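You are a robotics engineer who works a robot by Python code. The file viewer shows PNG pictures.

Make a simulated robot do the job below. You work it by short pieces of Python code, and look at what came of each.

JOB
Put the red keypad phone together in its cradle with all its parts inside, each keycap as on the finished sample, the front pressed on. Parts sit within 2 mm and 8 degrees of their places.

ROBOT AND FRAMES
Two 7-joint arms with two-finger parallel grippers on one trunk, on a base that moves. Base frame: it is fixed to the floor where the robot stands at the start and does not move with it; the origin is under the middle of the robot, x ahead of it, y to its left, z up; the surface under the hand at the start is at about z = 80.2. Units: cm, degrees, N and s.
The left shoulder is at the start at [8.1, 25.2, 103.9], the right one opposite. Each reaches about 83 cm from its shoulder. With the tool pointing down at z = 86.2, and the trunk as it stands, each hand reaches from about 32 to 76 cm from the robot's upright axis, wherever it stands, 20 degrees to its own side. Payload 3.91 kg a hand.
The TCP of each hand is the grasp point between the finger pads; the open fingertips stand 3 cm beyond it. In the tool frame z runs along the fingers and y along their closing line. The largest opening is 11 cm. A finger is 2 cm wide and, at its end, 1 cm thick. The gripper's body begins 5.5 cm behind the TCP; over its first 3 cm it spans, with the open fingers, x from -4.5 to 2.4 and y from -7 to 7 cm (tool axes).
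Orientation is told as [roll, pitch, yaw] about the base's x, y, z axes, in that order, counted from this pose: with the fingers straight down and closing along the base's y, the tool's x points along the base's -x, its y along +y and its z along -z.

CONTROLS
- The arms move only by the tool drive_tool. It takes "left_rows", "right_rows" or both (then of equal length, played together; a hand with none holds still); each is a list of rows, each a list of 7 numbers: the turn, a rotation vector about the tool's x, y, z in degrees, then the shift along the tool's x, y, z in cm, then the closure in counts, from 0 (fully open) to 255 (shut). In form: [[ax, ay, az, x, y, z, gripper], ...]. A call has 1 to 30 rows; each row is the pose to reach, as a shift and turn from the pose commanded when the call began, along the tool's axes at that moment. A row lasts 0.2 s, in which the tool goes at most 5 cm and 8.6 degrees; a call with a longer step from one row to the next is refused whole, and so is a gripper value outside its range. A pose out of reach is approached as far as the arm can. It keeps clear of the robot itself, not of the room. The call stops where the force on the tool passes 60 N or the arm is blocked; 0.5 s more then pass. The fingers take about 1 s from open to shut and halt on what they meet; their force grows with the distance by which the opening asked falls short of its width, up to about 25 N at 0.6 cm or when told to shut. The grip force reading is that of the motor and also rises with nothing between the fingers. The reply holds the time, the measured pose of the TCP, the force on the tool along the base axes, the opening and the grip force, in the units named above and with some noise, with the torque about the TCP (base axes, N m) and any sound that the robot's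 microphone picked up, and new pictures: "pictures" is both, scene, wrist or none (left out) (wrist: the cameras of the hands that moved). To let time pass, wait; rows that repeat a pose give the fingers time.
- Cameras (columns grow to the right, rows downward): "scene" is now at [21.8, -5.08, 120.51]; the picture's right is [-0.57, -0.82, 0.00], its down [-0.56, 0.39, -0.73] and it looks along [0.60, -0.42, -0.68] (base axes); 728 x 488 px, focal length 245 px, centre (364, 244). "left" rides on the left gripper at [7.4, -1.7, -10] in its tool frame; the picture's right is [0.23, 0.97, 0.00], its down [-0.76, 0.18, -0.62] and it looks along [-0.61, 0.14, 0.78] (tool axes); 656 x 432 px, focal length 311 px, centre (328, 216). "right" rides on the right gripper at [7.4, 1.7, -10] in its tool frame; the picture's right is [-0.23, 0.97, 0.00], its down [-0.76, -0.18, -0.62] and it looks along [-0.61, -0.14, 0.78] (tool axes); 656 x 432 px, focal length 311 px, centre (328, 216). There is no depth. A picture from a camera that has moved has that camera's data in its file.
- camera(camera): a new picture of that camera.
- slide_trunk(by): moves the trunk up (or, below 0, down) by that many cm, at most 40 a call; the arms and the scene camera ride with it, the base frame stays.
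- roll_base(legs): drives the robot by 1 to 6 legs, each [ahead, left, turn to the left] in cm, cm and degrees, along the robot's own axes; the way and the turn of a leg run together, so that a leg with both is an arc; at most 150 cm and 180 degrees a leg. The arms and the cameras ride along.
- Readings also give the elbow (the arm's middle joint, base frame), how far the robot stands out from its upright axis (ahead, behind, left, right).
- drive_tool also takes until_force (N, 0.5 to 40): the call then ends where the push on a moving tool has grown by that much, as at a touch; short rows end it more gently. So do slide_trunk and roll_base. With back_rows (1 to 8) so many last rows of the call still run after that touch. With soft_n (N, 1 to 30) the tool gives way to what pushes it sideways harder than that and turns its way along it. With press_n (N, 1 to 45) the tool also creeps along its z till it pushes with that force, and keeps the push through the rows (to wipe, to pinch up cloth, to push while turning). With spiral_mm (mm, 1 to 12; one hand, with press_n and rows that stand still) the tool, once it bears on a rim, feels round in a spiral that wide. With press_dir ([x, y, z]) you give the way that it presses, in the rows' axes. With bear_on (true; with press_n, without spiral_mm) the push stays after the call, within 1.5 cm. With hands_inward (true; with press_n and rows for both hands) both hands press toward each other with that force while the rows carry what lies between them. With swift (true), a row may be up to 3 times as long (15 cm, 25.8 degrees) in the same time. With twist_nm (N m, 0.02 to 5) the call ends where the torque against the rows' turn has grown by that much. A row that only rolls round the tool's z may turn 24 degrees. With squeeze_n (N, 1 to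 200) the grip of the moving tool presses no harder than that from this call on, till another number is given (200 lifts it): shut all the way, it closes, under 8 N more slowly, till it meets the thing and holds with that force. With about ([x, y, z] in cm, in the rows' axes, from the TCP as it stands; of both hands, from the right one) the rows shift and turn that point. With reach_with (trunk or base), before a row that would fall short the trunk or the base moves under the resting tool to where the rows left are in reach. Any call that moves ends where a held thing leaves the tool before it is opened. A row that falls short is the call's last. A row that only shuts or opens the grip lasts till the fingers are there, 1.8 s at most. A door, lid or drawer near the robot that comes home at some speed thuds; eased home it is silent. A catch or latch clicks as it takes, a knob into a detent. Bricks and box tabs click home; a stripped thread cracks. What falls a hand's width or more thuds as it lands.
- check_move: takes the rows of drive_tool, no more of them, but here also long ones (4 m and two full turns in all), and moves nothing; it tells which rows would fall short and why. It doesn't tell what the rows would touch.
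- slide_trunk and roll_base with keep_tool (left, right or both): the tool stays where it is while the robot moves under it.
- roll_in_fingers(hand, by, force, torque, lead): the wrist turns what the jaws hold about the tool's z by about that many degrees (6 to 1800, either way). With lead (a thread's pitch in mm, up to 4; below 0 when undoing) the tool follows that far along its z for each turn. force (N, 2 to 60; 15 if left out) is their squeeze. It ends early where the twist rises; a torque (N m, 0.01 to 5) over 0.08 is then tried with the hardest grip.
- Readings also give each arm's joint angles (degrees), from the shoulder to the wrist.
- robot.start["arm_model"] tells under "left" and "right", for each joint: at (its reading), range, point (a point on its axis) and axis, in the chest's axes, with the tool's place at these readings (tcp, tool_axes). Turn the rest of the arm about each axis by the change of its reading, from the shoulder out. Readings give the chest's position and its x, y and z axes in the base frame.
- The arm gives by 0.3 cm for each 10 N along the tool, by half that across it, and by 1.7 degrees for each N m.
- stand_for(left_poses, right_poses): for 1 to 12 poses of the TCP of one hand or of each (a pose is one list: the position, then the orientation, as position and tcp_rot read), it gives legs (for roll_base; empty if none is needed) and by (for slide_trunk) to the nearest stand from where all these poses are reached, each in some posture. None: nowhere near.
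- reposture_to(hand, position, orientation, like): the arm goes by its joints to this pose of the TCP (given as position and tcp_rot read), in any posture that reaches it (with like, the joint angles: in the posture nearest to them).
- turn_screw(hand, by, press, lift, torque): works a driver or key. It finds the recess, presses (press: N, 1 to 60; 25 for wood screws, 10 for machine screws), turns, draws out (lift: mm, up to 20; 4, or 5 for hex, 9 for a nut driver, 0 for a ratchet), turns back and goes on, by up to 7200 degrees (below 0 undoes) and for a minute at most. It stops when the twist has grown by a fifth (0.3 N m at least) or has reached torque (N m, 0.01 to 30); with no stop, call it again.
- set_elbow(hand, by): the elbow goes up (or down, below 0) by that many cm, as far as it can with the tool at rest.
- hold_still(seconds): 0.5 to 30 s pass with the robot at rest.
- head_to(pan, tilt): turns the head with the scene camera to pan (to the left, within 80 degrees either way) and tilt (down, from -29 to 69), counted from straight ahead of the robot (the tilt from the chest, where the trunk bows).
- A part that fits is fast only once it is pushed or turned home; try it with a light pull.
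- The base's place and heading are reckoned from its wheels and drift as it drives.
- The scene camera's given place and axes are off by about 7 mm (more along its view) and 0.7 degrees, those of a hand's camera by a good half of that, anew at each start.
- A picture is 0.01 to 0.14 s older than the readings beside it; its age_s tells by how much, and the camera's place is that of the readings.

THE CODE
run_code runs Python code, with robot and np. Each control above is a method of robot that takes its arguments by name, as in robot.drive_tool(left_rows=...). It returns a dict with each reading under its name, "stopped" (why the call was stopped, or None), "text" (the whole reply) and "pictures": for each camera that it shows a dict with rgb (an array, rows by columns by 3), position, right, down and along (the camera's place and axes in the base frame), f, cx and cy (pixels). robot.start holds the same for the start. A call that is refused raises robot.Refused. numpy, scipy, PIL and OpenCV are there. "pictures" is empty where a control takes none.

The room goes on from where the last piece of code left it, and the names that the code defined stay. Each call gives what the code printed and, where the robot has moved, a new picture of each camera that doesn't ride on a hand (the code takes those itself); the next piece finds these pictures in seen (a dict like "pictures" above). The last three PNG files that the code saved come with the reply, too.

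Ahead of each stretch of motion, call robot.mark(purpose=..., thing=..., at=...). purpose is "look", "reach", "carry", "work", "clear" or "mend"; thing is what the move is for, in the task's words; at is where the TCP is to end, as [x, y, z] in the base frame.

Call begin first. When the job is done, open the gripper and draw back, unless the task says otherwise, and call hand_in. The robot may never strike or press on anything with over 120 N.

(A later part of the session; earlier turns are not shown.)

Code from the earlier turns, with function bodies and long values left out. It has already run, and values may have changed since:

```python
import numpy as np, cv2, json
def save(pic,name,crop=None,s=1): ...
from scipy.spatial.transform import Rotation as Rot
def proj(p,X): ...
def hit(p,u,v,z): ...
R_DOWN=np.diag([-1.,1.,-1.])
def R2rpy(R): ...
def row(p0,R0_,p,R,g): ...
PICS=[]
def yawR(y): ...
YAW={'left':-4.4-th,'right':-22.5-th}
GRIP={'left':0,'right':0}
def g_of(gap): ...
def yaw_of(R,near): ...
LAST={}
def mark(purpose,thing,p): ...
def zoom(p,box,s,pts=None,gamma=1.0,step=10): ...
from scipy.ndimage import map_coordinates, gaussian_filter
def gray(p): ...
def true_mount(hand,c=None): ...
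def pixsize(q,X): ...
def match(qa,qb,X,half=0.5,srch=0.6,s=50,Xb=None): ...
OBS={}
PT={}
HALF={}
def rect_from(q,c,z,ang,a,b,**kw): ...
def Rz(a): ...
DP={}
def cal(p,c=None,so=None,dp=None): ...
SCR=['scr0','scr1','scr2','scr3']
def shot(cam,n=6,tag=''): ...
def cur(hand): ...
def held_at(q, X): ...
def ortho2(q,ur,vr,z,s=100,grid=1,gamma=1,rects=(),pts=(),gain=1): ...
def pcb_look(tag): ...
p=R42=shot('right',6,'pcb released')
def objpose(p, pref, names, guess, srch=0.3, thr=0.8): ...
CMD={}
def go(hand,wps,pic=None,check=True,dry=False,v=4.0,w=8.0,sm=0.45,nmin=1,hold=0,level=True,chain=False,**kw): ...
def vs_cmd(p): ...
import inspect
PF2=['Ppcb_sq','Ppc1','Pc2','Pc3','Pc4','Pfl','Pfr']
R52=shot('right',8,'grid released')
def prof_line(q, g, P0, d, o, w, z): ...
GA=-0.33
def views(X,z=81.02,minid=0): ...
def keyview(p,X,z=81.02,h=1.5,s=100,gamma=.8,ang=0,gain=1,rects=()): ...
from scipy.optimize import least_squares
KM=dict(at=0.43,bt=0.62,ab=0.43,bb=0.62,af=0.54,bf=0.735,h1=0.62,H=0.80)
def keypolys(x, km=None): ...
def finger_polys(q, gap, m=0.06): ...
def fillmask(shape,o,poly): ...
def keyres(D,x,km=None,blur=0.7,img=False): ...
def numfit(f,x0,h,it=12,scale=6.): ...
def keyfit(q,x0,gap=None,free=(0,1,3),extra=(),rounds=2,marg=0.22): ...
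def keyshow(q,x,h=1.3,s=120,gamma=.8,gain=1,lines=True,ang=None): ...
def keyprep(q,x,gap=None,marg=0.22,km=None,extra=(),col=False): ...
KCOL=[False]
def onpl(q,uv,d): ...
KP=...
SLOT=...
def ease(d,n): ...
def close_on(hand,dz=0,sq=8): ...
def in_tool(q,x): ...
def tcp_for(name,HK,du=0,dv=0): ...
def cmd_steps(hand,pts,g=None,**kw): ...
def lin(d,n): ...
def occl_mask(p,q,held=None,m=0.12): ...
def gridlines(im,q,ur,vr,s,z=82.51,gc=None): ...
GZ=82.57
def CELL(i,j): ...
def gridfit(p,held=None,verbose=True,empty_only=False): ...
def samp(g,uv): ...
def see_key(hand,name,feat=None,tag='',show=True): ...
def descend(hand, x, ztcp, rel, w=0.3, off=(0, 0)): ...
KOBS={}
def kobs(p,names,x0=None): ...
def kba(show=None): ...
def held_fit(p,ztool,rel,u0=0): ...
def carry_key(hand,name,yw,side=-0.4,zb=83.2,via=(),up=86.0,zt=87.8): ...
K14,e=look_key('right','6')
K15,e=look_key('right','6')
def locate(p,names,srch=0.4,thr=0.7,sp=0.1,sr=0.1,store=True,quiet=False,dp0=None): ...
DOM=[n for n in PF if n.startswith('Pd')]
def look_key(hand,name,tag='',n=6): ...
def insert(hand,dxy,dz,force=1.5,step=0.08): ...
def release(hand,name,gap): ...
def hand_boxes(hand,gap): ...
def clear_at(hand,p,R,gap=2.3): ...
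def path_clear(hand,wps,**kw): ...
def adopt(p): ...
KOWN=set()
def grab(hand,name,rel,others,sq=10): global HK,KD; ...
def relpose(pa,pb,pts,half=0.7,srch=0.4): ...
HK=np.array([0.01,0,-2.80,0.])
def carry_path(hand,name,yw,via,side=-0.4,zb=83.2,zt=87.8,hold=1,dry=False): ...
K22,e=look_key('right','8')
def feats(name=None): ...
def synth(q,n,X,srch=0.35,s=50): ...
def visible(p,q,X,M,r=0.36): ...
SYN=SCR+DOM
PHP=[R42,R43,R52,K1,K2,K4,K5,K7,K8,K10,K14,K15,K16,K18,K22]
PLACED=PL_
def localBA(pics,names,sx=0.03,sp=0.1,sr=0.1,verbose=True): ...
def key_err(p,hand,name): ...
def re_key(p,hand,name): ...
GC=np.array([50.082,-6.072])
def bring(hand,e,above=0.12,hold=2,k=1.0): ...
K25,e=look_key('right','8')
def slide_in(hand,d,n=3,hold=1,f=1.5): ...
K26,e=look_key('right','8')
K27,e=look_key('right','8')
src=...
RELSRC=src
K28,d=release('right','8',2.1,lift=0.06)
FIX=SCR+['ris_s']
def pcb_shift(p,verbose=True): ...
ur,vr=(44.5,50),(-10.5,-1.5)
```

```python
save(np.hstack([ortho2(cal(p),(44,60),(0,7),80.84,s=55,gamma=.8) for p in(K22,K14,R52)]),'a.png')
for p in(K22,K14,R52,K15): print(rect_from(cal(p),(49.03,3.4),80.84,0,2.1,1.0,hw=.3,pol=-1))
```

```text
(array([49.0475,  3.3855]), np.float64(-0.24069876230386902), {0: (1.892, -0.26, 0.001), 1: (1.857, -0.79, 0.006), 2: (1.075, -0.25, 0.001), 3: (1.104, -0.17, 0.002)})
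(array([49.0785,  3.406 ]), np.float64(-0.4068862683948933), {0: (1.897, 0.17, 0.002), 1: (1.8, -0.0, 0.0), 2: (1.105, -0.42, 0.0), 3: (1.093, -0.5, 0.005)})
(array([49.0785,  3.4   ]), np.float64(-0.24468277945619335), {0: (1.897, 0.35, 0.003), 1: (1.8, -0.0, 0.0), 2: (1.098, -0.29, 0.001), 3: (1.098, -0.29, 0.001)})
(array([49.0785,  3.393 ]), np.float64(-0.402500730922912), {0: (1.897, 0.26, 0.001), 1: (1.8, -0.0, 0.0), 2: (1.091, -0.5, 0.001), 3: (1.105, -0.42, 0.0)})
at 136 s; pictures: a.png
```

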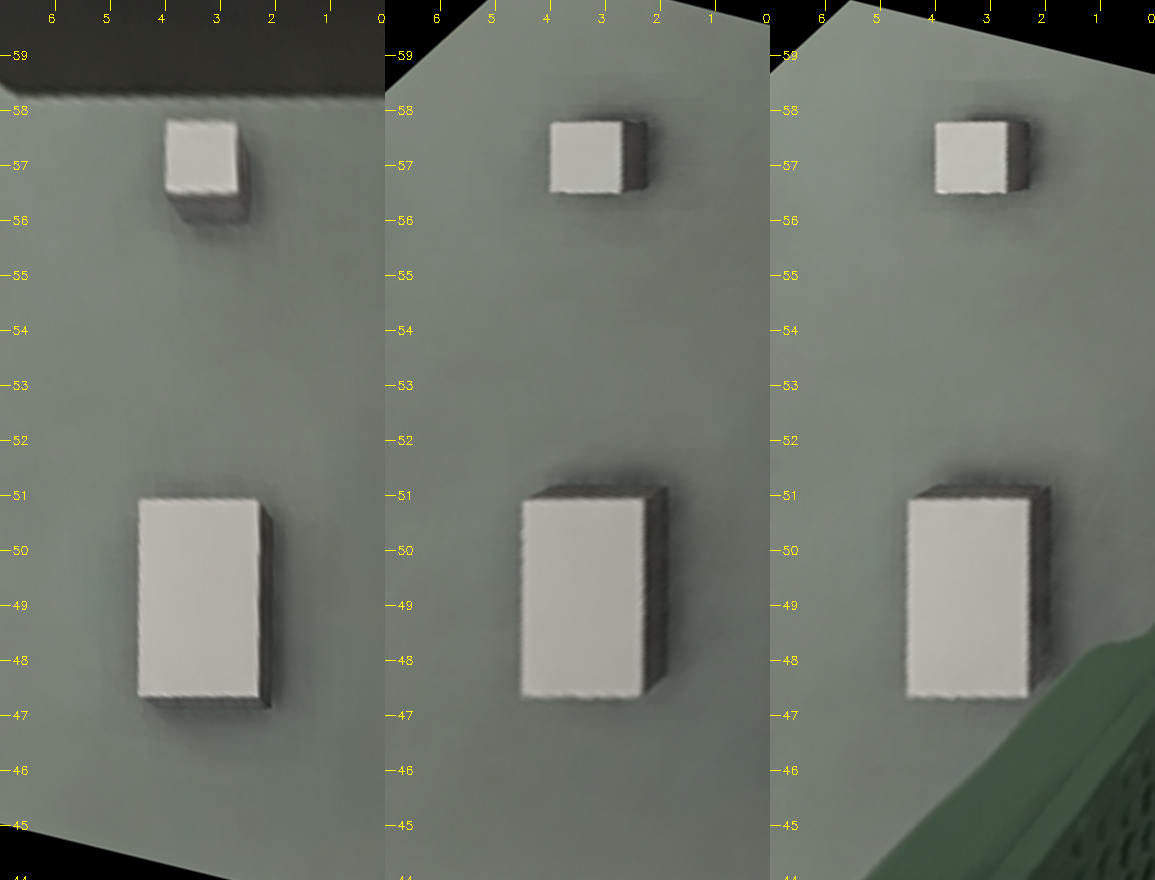

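```python
CORN={}
def corner(q,n,X,srch=.3):
    su_,sv_=CORN[n];g=gray(q);X=np.array(X,float)
    for it,hw in enumerate((srch,0.15)):
        o=np.arange(-hw,hw,.005);t=np.linspace(.22,.6,8)+(srch*.5 if it==0 else 0);st=[]
        for ax,(sa,sb) in enumerate(((su_,sv_),(sv_,su_))):
            P=np.zeros((8,len(o),3))+X;P[...,ax]+=sa*o[None];P[...,1-ax]-=sb*t[:,None]
            pr=samp(g,proj(q,P)).mean(0);G=gaussian_filter(-np.gradient(pr),6);k=G.argmax();st.append(G[k]*pixsize(q,X)/.005/max(pr.max(),1))
            if not 2<k<len(o)-3: return None,0
            X[ax]+=sa*o[k]
    return X,(1. if min(st)>0.06 else 0.)
for nm,(u0,u1,v0,v1) in {'rb':(47.33,50.925,2.30,4.495),'rs':(56.48,57.78,2.68,3.99)}.items():
    for su_,u in((1,u1),(-1,u0)):
        for sv_,v in((1,v1),(-1,v0)):
            n='%s%+d%+d'%(nm,su_,sv_);CORN[n]=(su_,sv_);PT[n]=np.array([u,v,80.84]);OBS[n]={};out=[]
            for p in PHP:
                q=cal(p)
                if visible(p,q,PT[n],occl_mask(p,q,m=.05),.7):
                    Y,c=corner(q,n,PT[n])
                    if c: OBS[n][p['id']]=proj(q,Y);out.append('%d(%.0f,%.0f)'%(p['id'],*(100*(Y-PT[n])[:2])))
            print(n,' '.join(out))
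FIX=SCR+list(CORN);MOV=DOM+PF2
localBA(PHP,FIX+MOV)
def locate2(p,name=None,held=None,spcb=0.08,srch=0.35,upd=True,quiet=False,dp0=None,sp=0.1,sr=0.1):
    DP.pop(p['id'],None)
    if dp0 is not None: DP[p['id']]=dp0
    qb=cal(p);M=occl_mask(p,qb,held=held,m=.03);occ={SLOT[k] for k in PLACED}|({SLOT[name]} if name else set());X=[];U=[];used=[]
    for n in FIX+MOV:
        if n in DOM and (int(n[2]),int(n[3])) in occ: continue
        if not visible(p,qb,PT[n],M,.7 if n in CORN else .3): continue
        if n in CORN: Y,c=corner(qb,n,PT[n],srch)
        elif n in SYN: Y,c=synth(qb,n,PT[n],srch);c=c>(.82 if n in SCR else .88)
        else:
            best=(0,None)
            for i0 in sorted([i for i in OBS[n] if i<=85],key=lambda i:np.linalg.norm(cal(PICS[i])['position']-qb['position']))[:2]:
                qa=cal(PICS[i0]);Y,c=match(qa,qb,hit(qa,*OBS[n][i0],PT[n][2]),HALF.get(n,.45),srch,Xb=PT[n])
                if c>best[0]: best=(c,Y)
            c,Y=best[0]>.78,best[1]
        if c: X.append(PT[n]);U.append(proj(qb,Y));used.append(n)
    X=np.array(X);U=np.array(U);mv=np.array([n in MOV for n in used]);ok=np.ones(len(X),bool);o=np.array([52.5,-6.1,0])
    T=lambda X_,y:(X_-o)@Rz(y[2]).T+o+[y[0],y[1],0]
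    Xs=lambda y:np.where(mv[:,None],T(X,y[6:]),X)
    for it in range(8):
        f=lambda y:np.r_[(proj(cal(p,dp=y[:6]),Xs(y)[ok])-U[ok]).ravel()/0.2,(y[:3]-(0 if dp0 is None else dp0[:3]))/sp,(y[3:6]-(0 if dp0 is None else dp0[3:]))/sr,y[6:]/spcb/[1,1,6]]
        s=least_squares(f,np.r_[np.zeros(6) if dp0 is None else dp0,0,0,0],loss='soft_l1',f_scale=2);res=proj(cal(p,dp=s.x[:6]),Xs(s.x))-U;e=np.abs(res).max(1)*ok
        if e.max()<0.7 or ok.sum()<=3: break
        ok[e.argmax()]=False
    DP[p['id']]=s.x[:6];p['loc']=dict(zip([n for n,k in zip(used,ok) if k],U[ok]));big=np.abs(s.x[6:]/[1,1,6]).max()>0.035
    if upd and big and (mv&ok).sum()>=3 and (~mv&ok).sum()>=2:
        for n in MOV: PT[n]=T(PT[n],s.x[6:])
    if not quiet: print('located',p['id'],'dp',s.x[:6].round(3),'fix %d pcb %d'%((ok&~mv).sum(),(ok&mv).sum()),'rms %.2f'%np.sqrt((res[ok]**2).mean()),'pcb shift',s.x[6:].round(3),'(taken)' if upd and big else '','dropped',[n for n,o_ in zip(used,ok) if not o_])
for p in(K25,K26,K27): locate2(p,'8',upd=False);print(cal(p)['tp'].round(3))
locate2(K28,'8');print(cal(K28)['tp'].round(3));d=gridfit(K28)
```

```text
rb+1+1 51(1,-2) 52(-1,-1) 62(0,-1) 76(-1,0) 77(-1,-1) 78(-1,-1) 80(-1,-2) 85(0,-2)
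rb+1-1 62(1,-1) 76(1,-0) 77(1,-2) 78(1,-1) 80(0,-2) 85(-1,-1)
rb-1+1 62(0,1) 76(-1,2) 77(1,0) 78(-1,0) 80(0,-0) 85(1,-1)
rb-1-1 63(-4,-1) 76(-1,1) 77(-1,-0) 78(-1,0) 80(-0,-1) 85(1,-1)
rs+1+1 51(-1,1) 52(-1,1) 62(-1,-0) 76(-1,-0) 77(-1,-1) 78(-1,-0) 80(-2,-1)
rs+1-1 51(0,3) 52(0,3) 62(0,2) 76(1,2) 77(1,1) 78(0,2) 80(0,1)
rs-1+1 51(1,1) 52(1,1) 62(1,-0) 76(2,0) 77(1,-1) 78(1,-0) 80(1,-1) 85(1,-1)
rs-1-1 51(1,2) 52(1,3) 62(1,2) 76(1,2) 77(1,1) 78(0,1) 80(1,1) 85(0,1)
51 27 rms 0.11 dtcp [ 0.001 -0.002 -0.008] []
52 28 rms 0.13 dtcp [ 0.002  0.001 -0.009] []
62 25 rms 0.09 dtcp [ 0.001 -0.002 -0.002] []
63 9 rms 0.11 dtcp [-0.017 -0.012 -0.007] []
64 7 rms 0.12 dtcp [ 0.002 -0.003 -0.003] []
66 11 rms 0.05 dtcp [-0.002 -0.004  0.002] []
67 12 rms 0.05 dtcp [-0.002 -0.005  0.002] []
69 12 rms 0.09 dtcp [-0.002 -0.005  0.002] []
70 12 rms 0.08 dtcp [-0.002 -0.005  0.002] []
72 10 rms 0.10 dtcp [-0.002 -0.005  0.002] []
76 22 rms 0.08 dtcp [-0.002 -0.001 -0.003] []
77 20 rms 0.07 dtcp [ 0.001 -0.005 -0.002] []
78 19 rms 0.06 dtcp [-0.    -0.002 -0.004] []
80 18 rms 0.07 dtcp [ 0.    -0.003 -0.003] []
85 14 rms 0.07 dtcp [-0.002 -0.005  0.006] []
{'scr0': [0, -1, 0], 'scr1': [0, 0, 0], 'scr3': [0, -1, 0], 'rb+1+1': [0, -2, 0], 'rb+1-1': [0, 0, -1], 'rb-1+1': [1, -1, 0], 'rb-1-1': [0, -1, 1], 'rs+1+1': [-1, 0, -1], 'rs+1-1': [0, 1, 0], 'rs-1+1': [1, -1, 0], 'rs-1-1': [1, 1, 0], 'Pd00': [0, 0, 0], 'Pd01': [1, -1, 1], 'Pd02': [0, 0, 0], 'Pd10': [0, 0, -1], 'Pd11': [0, 0, 0], 'Pd12': [0, 0, 0], 'Pd20': [0, 0, 0], 'Pd21': [0, 0, -1], 'Pd22': [0, 0, 0], 'Pd30': [0, 0, 0], 'Pd31': [0, 0, -1], 'Pd32': [0, 0, 0], 'Pd40': [0, 0, -1], 'Pd41': [0, 0, 0], 'Pd42': [0, 0, 0], 'Ppcb_sq': [0, 0, 0], 'Ppc1': [0, 0, 0], 'Pc2': [0, 0, 0], 'Pc3': [0, 0, 0], 'Pc4': [0, 0, 0], 'Pfl': [0, 0, 0], 'Pfr':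 [0, 0, 0]}
located 88 dp [-0.004  0.09  -0.002  0.072  0.039  0.029] fix 8 pcb 3 rms 0.11 pcb shift [-0.001 -0.001 -0.047]  dropped []
[48.71  -6.001 86.229]
located 89 dp [ 0.064  0.123  0.005  0.129 -0.048  0.032] fix 8 pcb 3 rms 0.09 pcb shift [-0.01   0.003 -0.003]  dropped []
[48.82  -6.023 86.086]
located 90 dp [ 0.058  0.075  0.008  0.072  0.012 -0.013] fix 8 pcb 3 rms 0.08 pcb shift [-0.017 -0.021  0.074]  dropped []
[48.689 -6.091 86.093]
located 91 dp [ 0.093  0.136  0.043  0.186 -0.03  -0.071] fix 8 pcb 5 rms 0.08 pcb shift [ 0.003 -0.143  0.039] (taken) dropped []
[48.786 -6.122 86.097]
  grid shift [-0.045 -0.08 ] U [-0.04, -0.04, -0.04] V [-0.08, -0.08, 0.03, -0.08, -0.05, -0.07, -0.08, -0.09]
at 136 s; pictures: none, as the robot has not moved
```

```python
GC=GC+d;KZ=83.07
def key_err(p,hand,name,upd=True):
    global GC
    q=cal(p);kb=held_at(q,(HK[0],HK[1],HK[2]-0.8));d=gridfit(p,held=np.r_[held_at(q,HK[:3]),0])
    if upd: GC=GC+d*np.where(np.abs(d)>0.06,0.5,0.8)
    c=CELL(*SLOT[name]);e=np.r_[c-kb[:2],GZ-kb[2]];print('  tcp',q['tp'].round(3),R2rpy(q['R']).round(2),'| to cell',e.round(3),'dyaw %.2f'%((GA-HK[3]-R2rpy(q['R'])[2]+180)%360-180),'| tcp-cmd',(q['tp']-CMD[hand][0]).round(3),'GC',GC.round(3));return e
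def re_key(p,hand,name):
    locate2(p,name,held=np.r_[held_at(cal(p),HK[:3]),0]);return key_err(p,hand,name)
RELSRC=RELSRC.replace("locate(p,feats(name),thr=.7)","locate2(p,name)").replace("83.03","KZ");exec(RELSRC)
KCOL[0]=False;PLACED['8']=keyfit(cal(K28),np.r_[CELL(3,1),KZ,0],gap=K28['gap'],marg=.1)[0];print(PLACED['8'][:2]-CELL(3,1))
for n in('9','6'): PLACED[n]=np.r_[CELL(*SLOT[n]),KZ,GA]
CMD['right']=(np.r_[CMD['right'][0][:2]+[0,0.08],86.09],CMD['right'][1])
def to_key(hand,name,yw,gap,off=0,via=(),zh=84.9,zt=87.3,hold=1,dry=False,minc=1.0):
    k=KP[name];P=k[:2]-(Rz(yw)@np.array([off,0,0]))[:2];c=CMD[hand][0];d=P-(np.array(via[-1][:2]) if via else c[:2]);d/=np.linalg.norm(d)
    wps=[(c[0],c[1],87.4,None,None,1.6)]+list(via)+[(P[0]-1.0*d[0],P[1]-1.0*d[1],zt,yw,gap),(P[0],P[1],zh,yw,gap,1.5)]
    m=path_clear(hand,wps)
    if dry: return go(hand,wps,chain=True,hold=hold,dry=True)
    assert m>minc;mark('reach','keycap '+name,(P[0],P[1],83.88));return go(hand,wps,chain=True,hold=hold)
to_key('right','*',KP['*'][3]-180,2.3,off=-0.35,via=[(62,-23,88,None,None)])
K29,x=see_key('right','*')
```

```text
[-0.00026525 -0.02678727]
rows 14 min clearance 7.00 fing-sample at row 5 [14.9, 14.3, 12.7, 10.4, 8.2, 7.0, 7.7, 9.2, 9.6, 10.3, 11.3, 12.0, 12.2, 12.2]
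right t=138.9 p=[ 74.5  -30.57  84.84] rpy=[0.06 0.3 ] yaw=16.63 gap=2.25 gf=0.1 F=[0.2 0.8 0.1] el=[ 57. -56. 108.] q=[142, 66, -112, 111, 95, -83, 45] 
  key [ 74.303 -30.597  81.02  197.354] rms 7.0 tcp [ 74.504 -30.572  84.84 ] [ 0.06  0.3  16.63] fk z 84.84 raw z 84.86 in tool [  -0.18     0.03    -3.821 -179.277] tcp-cmd [-0.234 -0.227 -0.06 ]
at 139 s; pictures: scene, a.png, b.png
```

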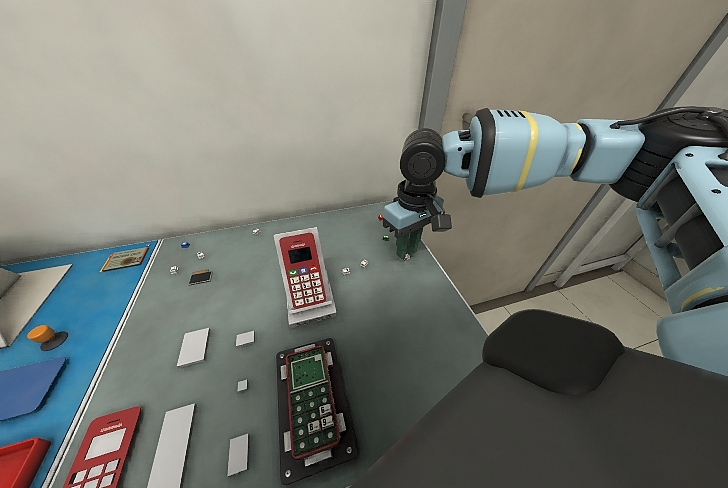

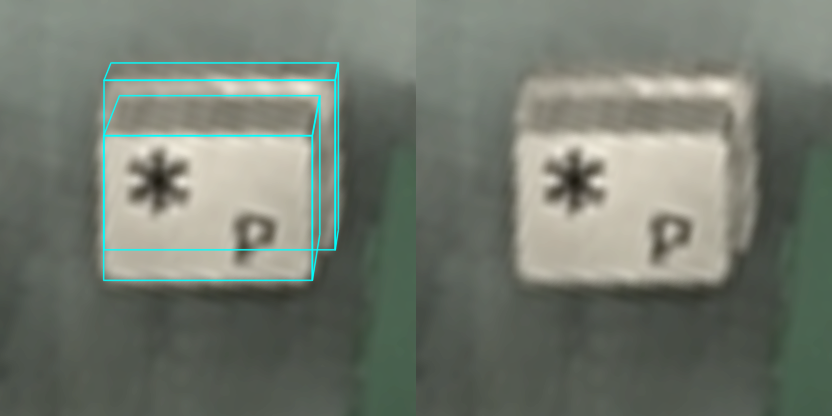

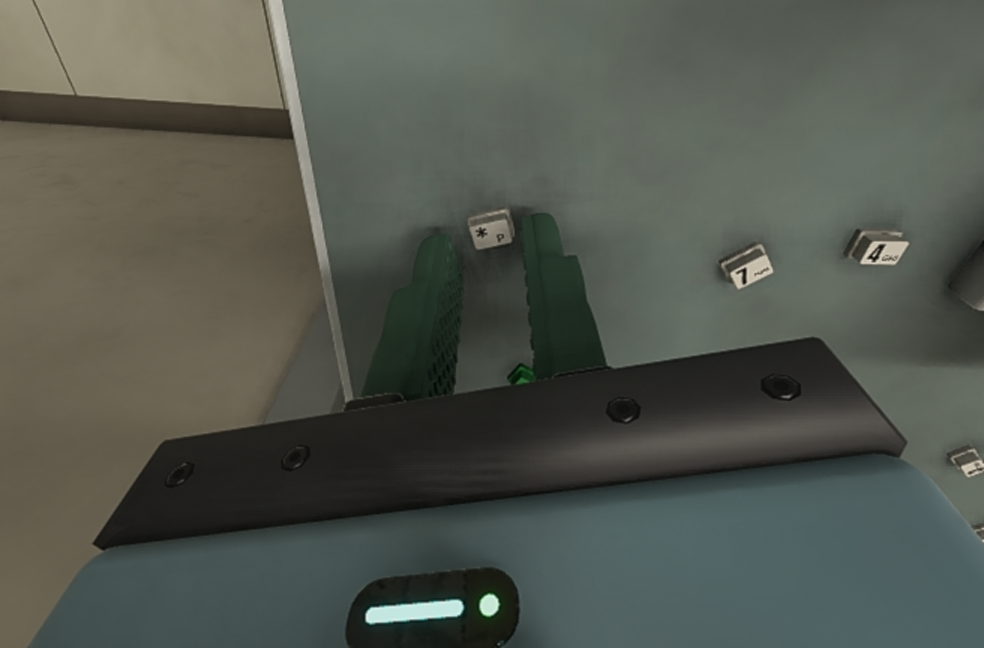

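```python
def descend(hand,x,ztcp,rel,w=0.75,off=(0,0),hold=1):
    q=cal(PICS[-1]);res=q['tp']-CMD[hand][0];yaw=x[3]-rel
    tgt=np.r_[x[:2]-(Rz(yaw)@np.r_[off,0])[:2],ztcp];d=tgt-CMD[hand][0]-w*res;dy=(yaw-R2rpy(CMD[hand][1])[2]+180)%360-180
    D=(*d,dy);return cmd_steps(hand,ease(D,max(2,int(np.ceil(np.linalg.norm(d)/0.45))))+[D]*hold)
kobs(K29,['*','7','4']);KD=kba([K29['id']]);q=adopt(K29)
X=hit(q,645,310,81.02);print(X);save(keyview(q,X,h=2,s=100),'c.png')
descend('right',KP['*'],83.84,180,off=(-0.38,0))
K30,x=see_key('right','*',show=False);kobs(K30,['*','7','4']);KD=kba([K29['id'],K30['id']]);q=adopt(K30);pre=in_tool(q,KP['*']);print(pre)
```

```text
92 [('*', [74.3, -30.6, 81.02, 197.35], 7.0), ('7', [75.36, -20.82, 81.02, 220.3], 26.4), ('4', [74.18, -16.63, 81.02, 182.25], 8.5)]
  pic 92 tcp [ 74.574 -30.448  84.846] sd z 0.033
  tcp [ 74.574 -30.448  84.846] tcp-cmd [-0.164 -0.103 -0.054]
[86.12860682 -4.96734675 81.02      ]
right t=140.0 p=[ 74.7  -30.6   83.73] rpy=[0.1  0.34] yaw=16.51 gap=2.25 gf=0.1 F=[-0.1  0.5 -0.1] el=[ 58. -56. 107.] q=[141, 66, -112, 111, 94, -81, 45] 
   fk moved [ 0.194 -0.026 -1.108] [ 0.03  0.05 -0.12] asked [ 0.134  0.072 -1.019 -0.   ]
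  key [ 74.381 -30.62   81.02  198.493] rms 12.3 tcp [ 74.698 -30.598  83.732] [ 0.1   0.34 16.51] fk z 83.73 raw z 83.75 in tool [  -0.295    0.064   -2.714 -178.022] tcp-cmd [-0.174 -0.325 -0.149]
93 [('*', [74.38, -30.62, 81.02, 198.49], 12.3), ('7', [75.34, -20.9, 81.02, 223.02], 27.1), ('4', [74.3, -16.23, 81.02, 180.72], 29.3)]
  pic 92 tcp [ 74.561 -30.454  84.852] sd z 0.034
  pic 93 tcp [ 74.829 -30.433  83.492] sd z 0.049
  tcp [ 74.829 -30.433  83.492] tcp-cmd [-0.043 -0.16  -0.389]
[  -0.42774521    0.0983222    -2.47422036 -179.54862326]
at 140 s; pictures: scene, c.png
```

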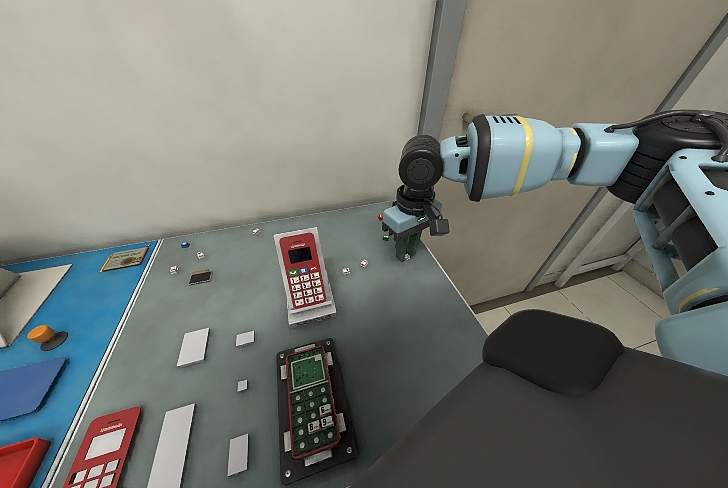

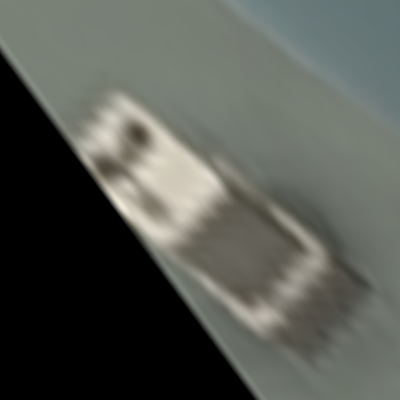

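```python
_keyfit=keyfit
def keyfit(q,x0,gap=None,free=(0,1,3),extra=(),rounds=2,marg=0.22):
    x0=np.array(x0,float)
    if tuple(free)==(0,1,3) and marg>0.15:
        # coarse search on the picture as a whole
        D=keyprep(q,x0,gap,marg=0.55,extra=extra);Wf=keyprep.__globals__['edt'](~D['W'])<=0
        c=[]
        for du in(-.24,-.12,0,.12,.24):
            for dv in(-.24,-.12,0,.12,.24):
                x=x0+[du,dv,0,0];Dk=dict(D);uv=proj(q,keypolys(x,{k:(v-.06 if k in('at','bt') else v) for k,v in KM.items()})[-1])
                base=D['W']|(cv2.resize(fillmask(D['sh'],D['o'],proj(q,keypolys(x0)[-1])),D['sh'][::-1],interpolation=cv2.INTER_AREA)>100)
                Dk['W']=base;r_=keyres(Dk,x);c.append((np.mean(np.log(1+(r_/8)**2)),du,dv))
        c.sort();best=None
        for _,du,dv in c[:3]:
            x,e=_keyfit(q,x0+[du,dv,0,0],gap,free,extra,2,marg)
            if best is None or e<best[1]: best=(x,e)
        return best
    return _keyfit(q,x0,gap,free,extra,rounds,marg)
def kobs(p,names,x0=None):
    q=cal(p);out=[]
    for n in names:
        KCOL[0]=n in('green','red','blue');x,e=keyfit(q,KP[n],gap=p.get('gap'),rounds=2);out.append((n,x.round(2).tolist(),round(e,1)))
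        if e<14.5: KOBS[(p['id'],n)]=(proj(q,x[:3]),x[3])
        else: KOBS.pop((p['id'],n),None)
    print(p['id'],out)
for p in(K29,K30): DP.pop(p['id']);kobs(p,['*','7','4'])
KD=kba([K29['id'],K30['id']]);adopt(K29);q=adopt(K30);pre=in_tool(q,KP['*']);print(pre)
save(np.hstack([keyshow(q,KP[n]) for n in('*','7','4')]),'a.png')
```

```text
92 [('*', [74.3, -30.6, 81.02, 197.34], 7.0), ('7', [75.26, -20.99, 81.02, 219.78], 10.3), ('4', [74.18, -16.63, 81.02, 182.22], 8.4)]
93 [('*', [74.27, -30.63, 81.02, 198.17], 7.8), ('7', [75.23, -21.05, 81.02, 219.76], 9.8), ('4', [74.17, -16.71, 81.02, 181.66], 8.7)]
  pic 92 tcp [ 74.561 -30.432  84.867] sd z 0.030
  pic 93 tcp [ 74.757 -30.427  83.81 ] sd z 0.030
  tcp [ 74.561 -30.432  84.867] tcp-cmd [-0.311 -0.159  0.986]
  tcp [ 74.757 -30.427  83.81 ] tcp-cmd [-0.115 -0.154 -0.07 ]
[  -0.35799215    0.07497162   -2.7924505  -179.62037722]
at 140 s; pictures: a.png
```

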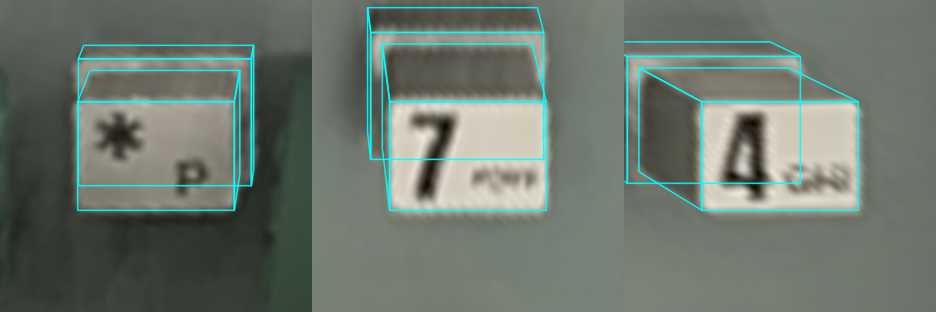

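```python
def grab(hand,name,rel,pa,others,sq=10,extra=()):
    global HK
    close_on(hand,0,sq)
    p=shot(hand,8,name+' held');qa=cal(pa);pts=[hit(qa,*KOBS[(pa['id'],n)][0],81.02) for n in others]+list(extra)
    d=relpose(pa,p,pts) if len(pts) else DP.get(pa['id'],np.zeros(6));DP[p['id']]=d;KOWN.add(p['id']);q=cal(p)
    pre=in_tool(q,np.r_[hit(qa,*KOBS[(pa['id'],name)][0],81.02),KP[name][3]]);print('  expected',pre.round(3))
    KCOL[0]=name in('green','red','blue');t,HK=held_fit(p,pre[2],rel,pre[0]);hk=HK.copy();HK[0]=0.6*HK[0]+0.4*pre[0]
    save(np.hstack([keyshow(t,hk,s=160,gain=1.6),keyshow(t,hk,s=160,lines=False,gain=1.6)]),'a.png')
    want=1.3 if rel%180==0 else 0.9;ok=abs(p['gap']-want+0.02)<0.08 and abs(hk[0]-pre[0])<0.08;print('  grip ok' if ok else '  CHECK GRIP',HK.round(3));return p,ok
K31,ok=grab('right','*',180,K30,['7','4'])
if ok:
    carry_path('right','*',180,[(71,-28,87.5,40,None)])
    K32,e=look_key('right','*');save(K32,'b.png',s=1.5)
```

```text
right t=141.2 p=[ 74.71 -30.54  83.74] rpy=[0.07 0.34] yaw=16.61 gap=1.25 gf=8.7 F=[0.4 0.6 0. ] el=[ 58. -56. 107.] q=[141, 66, -112, 111, 94, -81, 45] 
   extra: {'right_mean force': [-0.16, 0.17, -0.06]}
   fk moved [0.007 0.06  0.005]
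[ 75.3 -20.8  81. ] 0.99 [ 74.3 -16.5  81. ] 0.99 
  moved [ 0.019  0.013 -0.002] res [[-0.02, -0.05], [0.01, 0.05]]
  expected [  -0.387    0.073   -2.791 -179.696]
  held [ -0.336   0.     -2.791 180.   ] 7.5
  grip ok [ -0.356   0.     -2.791 180.   ]
rows 25 min clearance 5.13 fing-sample at row 13 [12.2, 11.9, 11.3, 11.1, 11.1, 10.4, 9.8, 9.4, 8.7, 7.9, 7.6, 6.2, 5.2, 5.1, 5.6, 6.3, 7.5, 8.9, 10.3, 11.8, 12.8, 13.7, 14.2, 14.4, 14.4]
right t=146.7 p=[46.99 -4.73 86.85] rpy=[-0.06 -0.18] yaw=179.71 gap=1.25 gf=8.0 F=[-0.1  0.7 -1.1] el=[ 66. -29. 111.] q=[137, 15, -96, 132, 98, -79, -46] 
located 95 dp [ 0.05   0.08  -0.03   0.026 -0.012 -0.077] fix 5 pcb 10 rms 0.14 pcb shift [ 0.018 -0.     0.081]  dropped []
  grid shift [0.02  0.005] U [0.02, 0.01, 0.03, 0.02, 0.03, 0.03, 0.03, 0.01, 0.02, 0.03, 0.02, 0.02, 0.03, 0.02] V [-0.0, 0.03, -0.01, -0.0, -0.02, -0.04, 0.01, 0.02, 0.02, 0.02, 0.01, 0.03]
  tcp [47.038 -4.65  86.817] [ -0.08  -0.17 179.63] | to cell [ 0.039  0.234 -0.655] dyaw 0.04 | tcp-cmd [-0.013  0.165  0.026] GC [50.053 -6.148]
at 147 s; pictures: scene, a.png, b.png
```

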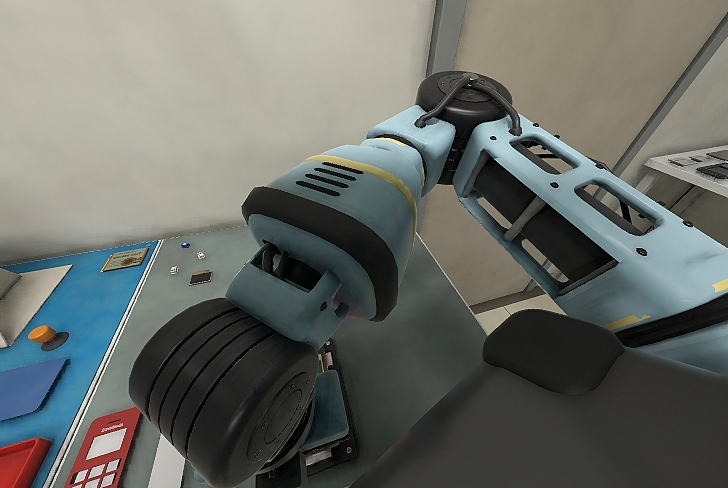

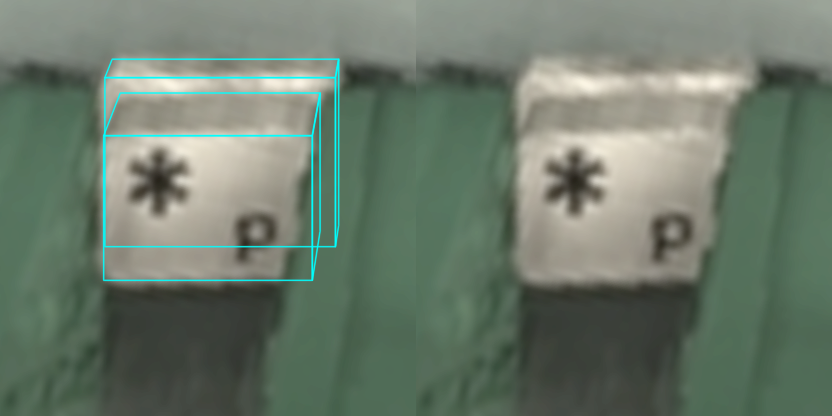

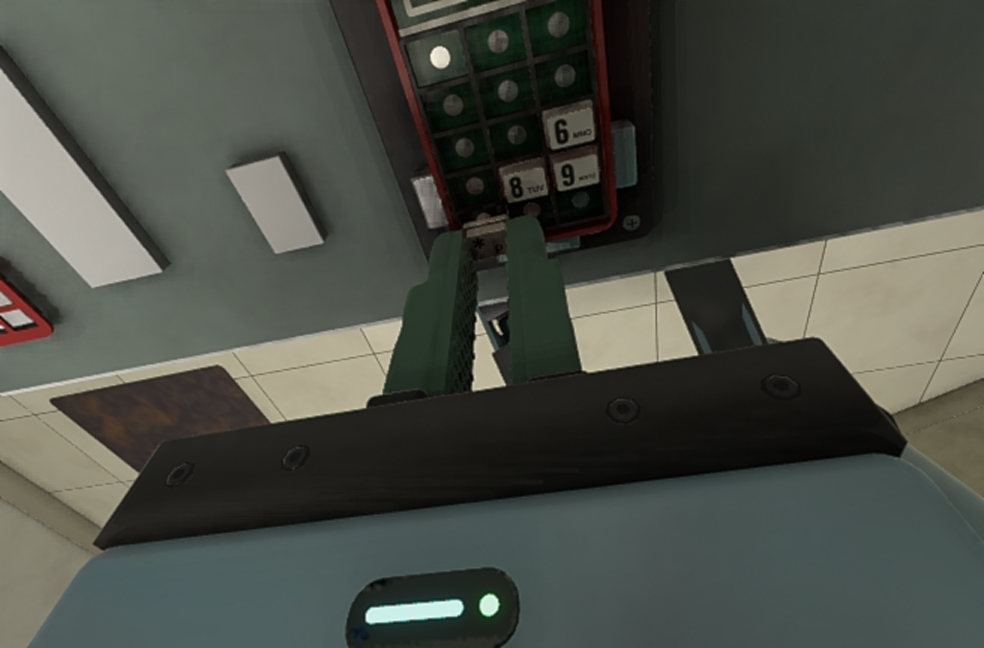

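```python
src=inspect.getsource(gridfit)
src=src[:src.index("    d=np.zeros(2)")]+'''    best=(1e9,0,0,0);rng=np.arange(-.12,.1201,.005)
    for an in np.arange(-1,1.01,.1):
        tot=(an/0.25)**2*0.25;dd=[]
        for ax in(0,1):
            if not res[ax]: dd.append(0);continue
            C=sum(np.interp(rng+np.radians(an)*(-r_[0][1] if ax==0 else r_[0][0]),ds,r_[1])*(0.3 if r_[3] else 1) for r_ in res[ax]);tot+=C.min();dd.append(rng[C.argmin()])
        best=min(best,(tot,dd[0],dd[1],an))
    d=np.array(best[1:3]);LAST['gridturn']=best[3];LAST['gridn']=(len(res[0]),len(res[1]))
    if verbose: print('  grid shift',d.round(3),'turn %.1f'%best[3],'U',[round(float(r_[2]),2) for r_ in res[0]],'V',[round(float(r_[2]),2) for r_ in res[1]])
    return d
'''
exec(src);GRIDSRC=src
def key_err(p,hand,name,upd=True):
    global GC,GA
    q=cal(p);kb=held_at(q,(HK[0],HK[1],HK[2]-0.8));d=gridfit(p,held=np.r_[held_at(q,HK[:3]),0])
    if upd: GC=GC+d*np.array([0.9 if n>=4 else 0.6 for n in LAST['gridn']]);GA=GA+0.8*LAST['gridturn']
    c=CELL(*SLOT[name]);e=np.r_[c-kb[:2],GZ-kb[2]];print('  tcp',q['tp'].round(3),R2rpy(q['R']).round(2),'| to cell',e.round(3),'dyaw %.2f'%((GA-HK[3]-R2rpy(q['R'])[2]+180)%360-180),'| tcp-cmd',(q['tp']-CMD[hand][0]).round(3),'GC',GC.round(3),round(GA,2));return e
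e=key_err(K32,'right','*')
bring('right',e+[-0.01,-0.02,0],above=0.06)
K33,e=look_key('right','*')
```

```text
grid shift [0.005 0.   ] turn 0.1 U [0.0, -0.0, 0.02, 0.01, 0.02, 0.01, 0.01, -0.0, 0.0, 0.01, 0.01, 0.0, 0.01, 0.0] V [-0.0, 0.03, -0.02, -0.01, -0.03, -0.04, 0.0, 0.01, 0.01, 0.02, 0.01, 0.03]
  tcp [47.038 -4.65  86.817] [ -0.08  -0.17 179.63] | to cell [ 0.041  0.23  -0.655] dyaw 0.12 | tcp-cmd [-0.013  0.165  0.026] GC [50.058 -6.148] -0.25
right t=147.6 p=[47.08 -4.52 86.29] rpy=[-0.16 -0.11] yaw=179.56 gap=1.25 gf=8.4 F=[-0.9 -0.6 -1. ] el=[ 66. -29. 111.] q=[136, 15, -97, 132, 97, -79, -46] 
   extra: {'right_mean force': [-0.3, 0.3, -0.08]}
   fk moved [ 0.088  0.206 -0.561] [ 0.1  -0.07 -0.15] asked [ 0.031  0.21  -0.595  0.   ]
located 96 dp [ 0.002  0.033 -0.078  0.016  0.013 -0.054] fix 5 pcb 11 rms 0.16 pcb shift [ 0.009 -0.011  0.043]  dropped []
  grid shift [-0.005 -0.01 ] turn -0.0 U [0.01, 0.0, -0.0, -0.0, -0.01, 0.01, -0.0, -0.01, 0.0, -0.01, -0.01, -0.01] V [-0.01, 0.01, -0.05, -0.02, -0.04, -0.02, 0.01, -0.01, 0.0, 0.01, -0.01, 0.02]
  tcp [47.078 -4.49  86.208] [ -0.17  -0.13 179.5 ] | to cell [-0.006  0.056 -0.047] dyaw 0.25 | tcp-cmd [-0.004  0.115  0.012] GC [50.053 -6.157] -0.25
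at 148 s; pictures: scene
```

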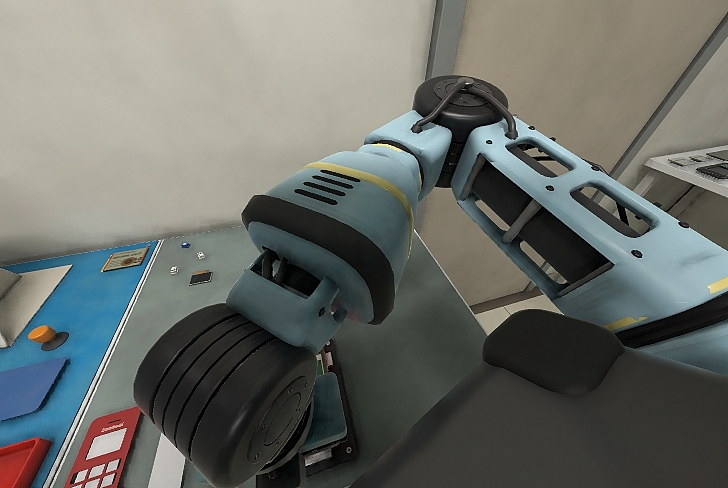

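```python
slide_in('right',(0,0.06),2,2)
K34,e=look_key('right','*')
save(np.hstack([zoom(K33,(290,110,370,210),8,gamma=.6),zoom(K34,(290,110,370,210),8,gamma=.6)]),'a.png')
```

```text
right t=148.7 p=[47.08 -4.57 86.03] rpy=[-0.05 -0.24] yaw=179.45 gap=1.25 gf=8.2 F=[ 0.4  0.2 -0.2] el=[ 66. -29. 110.] q=[136, 15, -97, 132, 96, -79, -46] 
   extra: {'right_mean force': [-0.21, 0.13, -0.35]}
   fk moved [-0.001 -0.05  -0.256] [-0.11  0.13 -0.1 ] asked [0.   0.06 0.   0.  ]
located 97 dp [ 0.014  0.079 -0.031  0.086 -0.014  0.081] fix 5 pcb 11 rms 0.16 pcb shift [ 0.016 -0.007  0.121]  dropped []
  grid shift [ 0.01  -0.015] turn -0.0 U [0.02, 0.02, 0.01, 0.01, 0.02, 0.02, 0.01, 0.01, 0.02, 0.01, 0.01, 0.01] V [-0.02, -0.01, -0.04, -0.03, -0.05, -0.03, 0.0, -0.01, 0.02, 0.02, -0.01, -0.0]
  tcp [47.089 -4.494 85.999] [ -0.13  -0.22 179.54] | to cell [-0.001  0.05   0.163] dyaw 0.21 | tcp-cmd [ 0.007  0.05  -0.197] GC [50.062 -6.17 ] -0.25
at 149 s; pictures: scene, a.png
```

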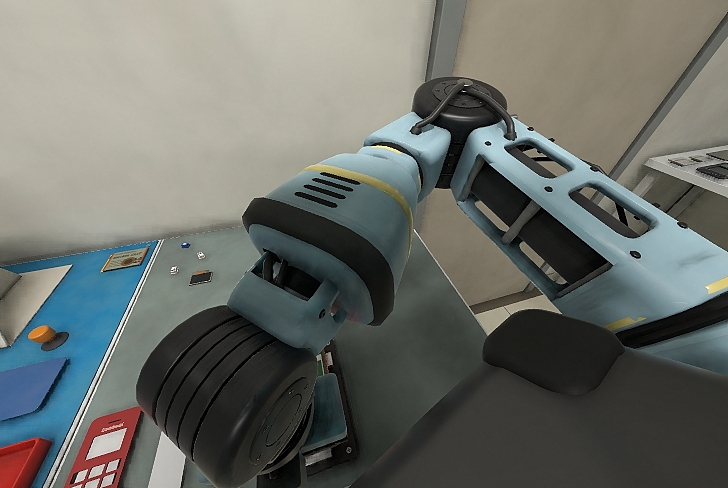

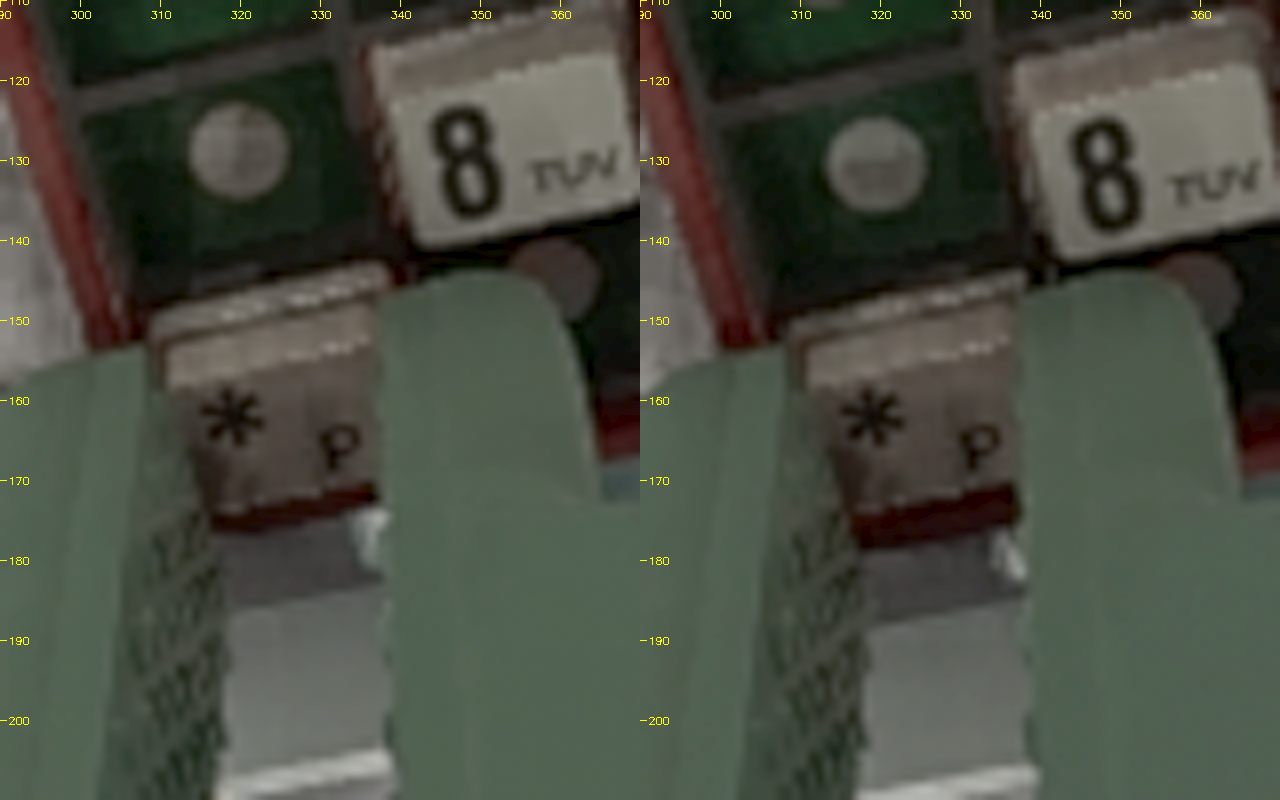

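```python
K35,d=release('right','*',1.9)
TILT={'left':0.,'right':0.}
Ry_=lambda a:Rot.from_rotvec([0,a,0],degrees=True).as_matrix()
def plan(hand,wps,v=4.0,w=8.0,sm=0.45,nmin=1,hold=0,state=None,level=True):
    # waypoint: (u,v,z,yaw|None,gap|None[,cm_per_row|None[,tilt]])
    p0,R0_=state or cur(hand); V0=R0_@Ry_(-TILT[hand]); y0=yaw_of(V0,YAW[hand]); res=Rot.from_matrix(V0@yawR(y0).T).as_rotvec()
    K=[np.r_[p0,y0,GRIP[hand],TILT[hand]]];T=[0.]
    for wp in wps:
        k=np.r_[wp[:3],K[-1][3] if wp[3] is None else wp[3],K[-1][4] if wp[4] is None else g_of(wp[4]),wp[6] if len(wp)>6 else K[-1][5]].astype(float)
        vv=wp[5] if len(wp)>5 and wp[5] else v
        T.append(T[-1]+max(np.linalg.norm(k[:3]-K[-1][:3])/vv,np.hypot(k[3]-K[-1][3],k[5]-K[-1][5])/w,abs(k[4]-K[-1][4])/50 if GRIP[hand]<255 else 0,1e-3));K.append(k)
    K=np.array(K);T=np.array(T); W=sm/0.2
    n=max(int(np.ceil(T[-1]+W-1e-6)),nmin); T=T*(n-W)/T[-1] if n>W else T
    rows=[];prev=np.zeros(3)
    for i in range(1,n+1):
        ts=i-np.linspace(0,W,21) if i<n else np.array([T[-1]+1])
        k=np.array([np.interp(ts,T,K[:,j]).mean() for j in range(6)])
        R=Rot.from_rotvec(res*((1-i/n) if level else 1)).as_matrix()@yawR(k[3])@Ry_(k[5])
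        rw=row(p0,R0_,k[:3],R,int(round(k[4]))); rv=np.array(rw[:3]); a=np.linalg.norm(rv)
        if a>90 and rv@prev<0: rv=rv/a*(a-360)
        prev=rv; rows.append([*np.round(rv,3).tolist(),*np.round(rw[3:6],4).tolist(),rw[6]])
    rows+= [rows[-1]]*hold
    return rows,K[-1]
exec(inspect.getsource(go).replace("YAW[hand]=k[3];","YAW[hand]=k[3];TILT[hand]=float(k[5]);"))
def Vof(q,hand='right'): return q['R']@Ry_(-TILT[q.get('cam',hand)])
exec(inspect.getsource(cal).replace("tp=tp,R=R)","tp=tp,R=R,cam=p['cam'])"))
def held_at(q,X): return q['tp']+Vof(q)@R_DOWN@np.array(X,float)
def in_tool(q,x):
    V=Vof(q);X=R_DOWN@V.T@(np.array(x[:3])-q['tp']);return np.r_[X,(x[3]-R2rpy(V)[2]+180)%360-180]
def toolcam(p):
    t,M=true_mount(p['cam']);B=R_DOWN@Ry_(TILT[p['cam']]);A=B@M
    return dict(rgb=p['rgb'],position=B@t,right=A[:,0],down=A[:,1],along=A[:,2],f=p['f'],cx=p['cx'],cy=p['cy'],tp=np.zeros(3),R=B,cam=p['cam'])
def held_fit(p,ztool,rel,u0=0):
    t=toolcam(p);x,e=keyfit(t,np.array([u0,0,ztool,rel]),gap=p['gap']+0.08,free=(0,),rounds=2,marg=0.15);print('  held',x.round(3),round(e,1));return t,x
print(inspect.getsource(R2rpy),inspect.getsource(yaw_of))
k=KP['4'];yw=k[3]-90;tl=-7;P=k[:2]-(Rz(yw)@np.array([0.37,0,0]))[:2];c=CMD['right'][0]
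w4=[(c[0],c[1],87.4,None,None,1.6),(60,-17,88.5,135,2.0),(72.5,-19,88,yw,2.0,None,tl),(P[0],P[1]-0.3,85.8,yw,2.0,2),(P[0],P[1],84.85,yw,2.0,1.2)]
path_clear('right',w4);go('right',w4,chain=True,dry=True);print(P,clear_at('right',np.r_[P,83.75],yawR(yw)@Ry_(tl)))
```

```text
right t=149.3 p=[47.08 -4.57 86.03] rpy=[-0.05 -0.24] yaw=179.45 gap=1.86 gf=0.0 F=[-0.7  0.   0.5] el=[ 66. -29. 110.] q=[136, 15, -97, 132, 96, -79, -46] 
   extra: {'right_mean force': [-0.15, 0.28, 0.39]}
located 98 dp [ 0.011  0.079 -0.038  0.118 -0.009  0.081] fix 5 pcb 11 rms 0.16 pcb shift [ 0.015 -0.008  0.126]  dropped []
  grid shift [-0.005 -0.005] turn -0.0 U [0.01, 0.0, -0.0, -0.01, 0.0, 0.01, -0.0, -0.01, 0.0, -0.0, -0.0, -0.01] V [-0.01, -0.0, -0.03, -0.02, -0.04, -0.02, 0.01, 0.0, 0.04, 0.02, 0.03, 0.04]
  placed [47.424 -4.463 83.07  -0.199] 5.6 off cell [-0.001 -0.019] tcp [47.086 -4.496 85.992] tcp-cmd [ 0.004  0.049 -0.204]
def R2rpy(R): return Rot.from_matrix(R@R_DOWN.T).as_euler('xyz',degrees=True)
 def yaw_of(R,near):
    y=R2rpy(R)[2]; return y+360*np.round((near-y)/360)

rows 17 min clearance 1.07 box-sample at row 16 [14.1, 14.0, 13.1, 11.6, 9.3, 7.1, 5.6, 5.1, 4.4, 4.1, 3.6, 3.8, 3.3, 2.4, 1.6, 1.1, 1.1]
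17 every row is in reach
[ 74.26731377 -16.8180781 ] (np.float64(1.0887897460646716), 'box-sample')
at 149 s; pictures: scene, a.png
```

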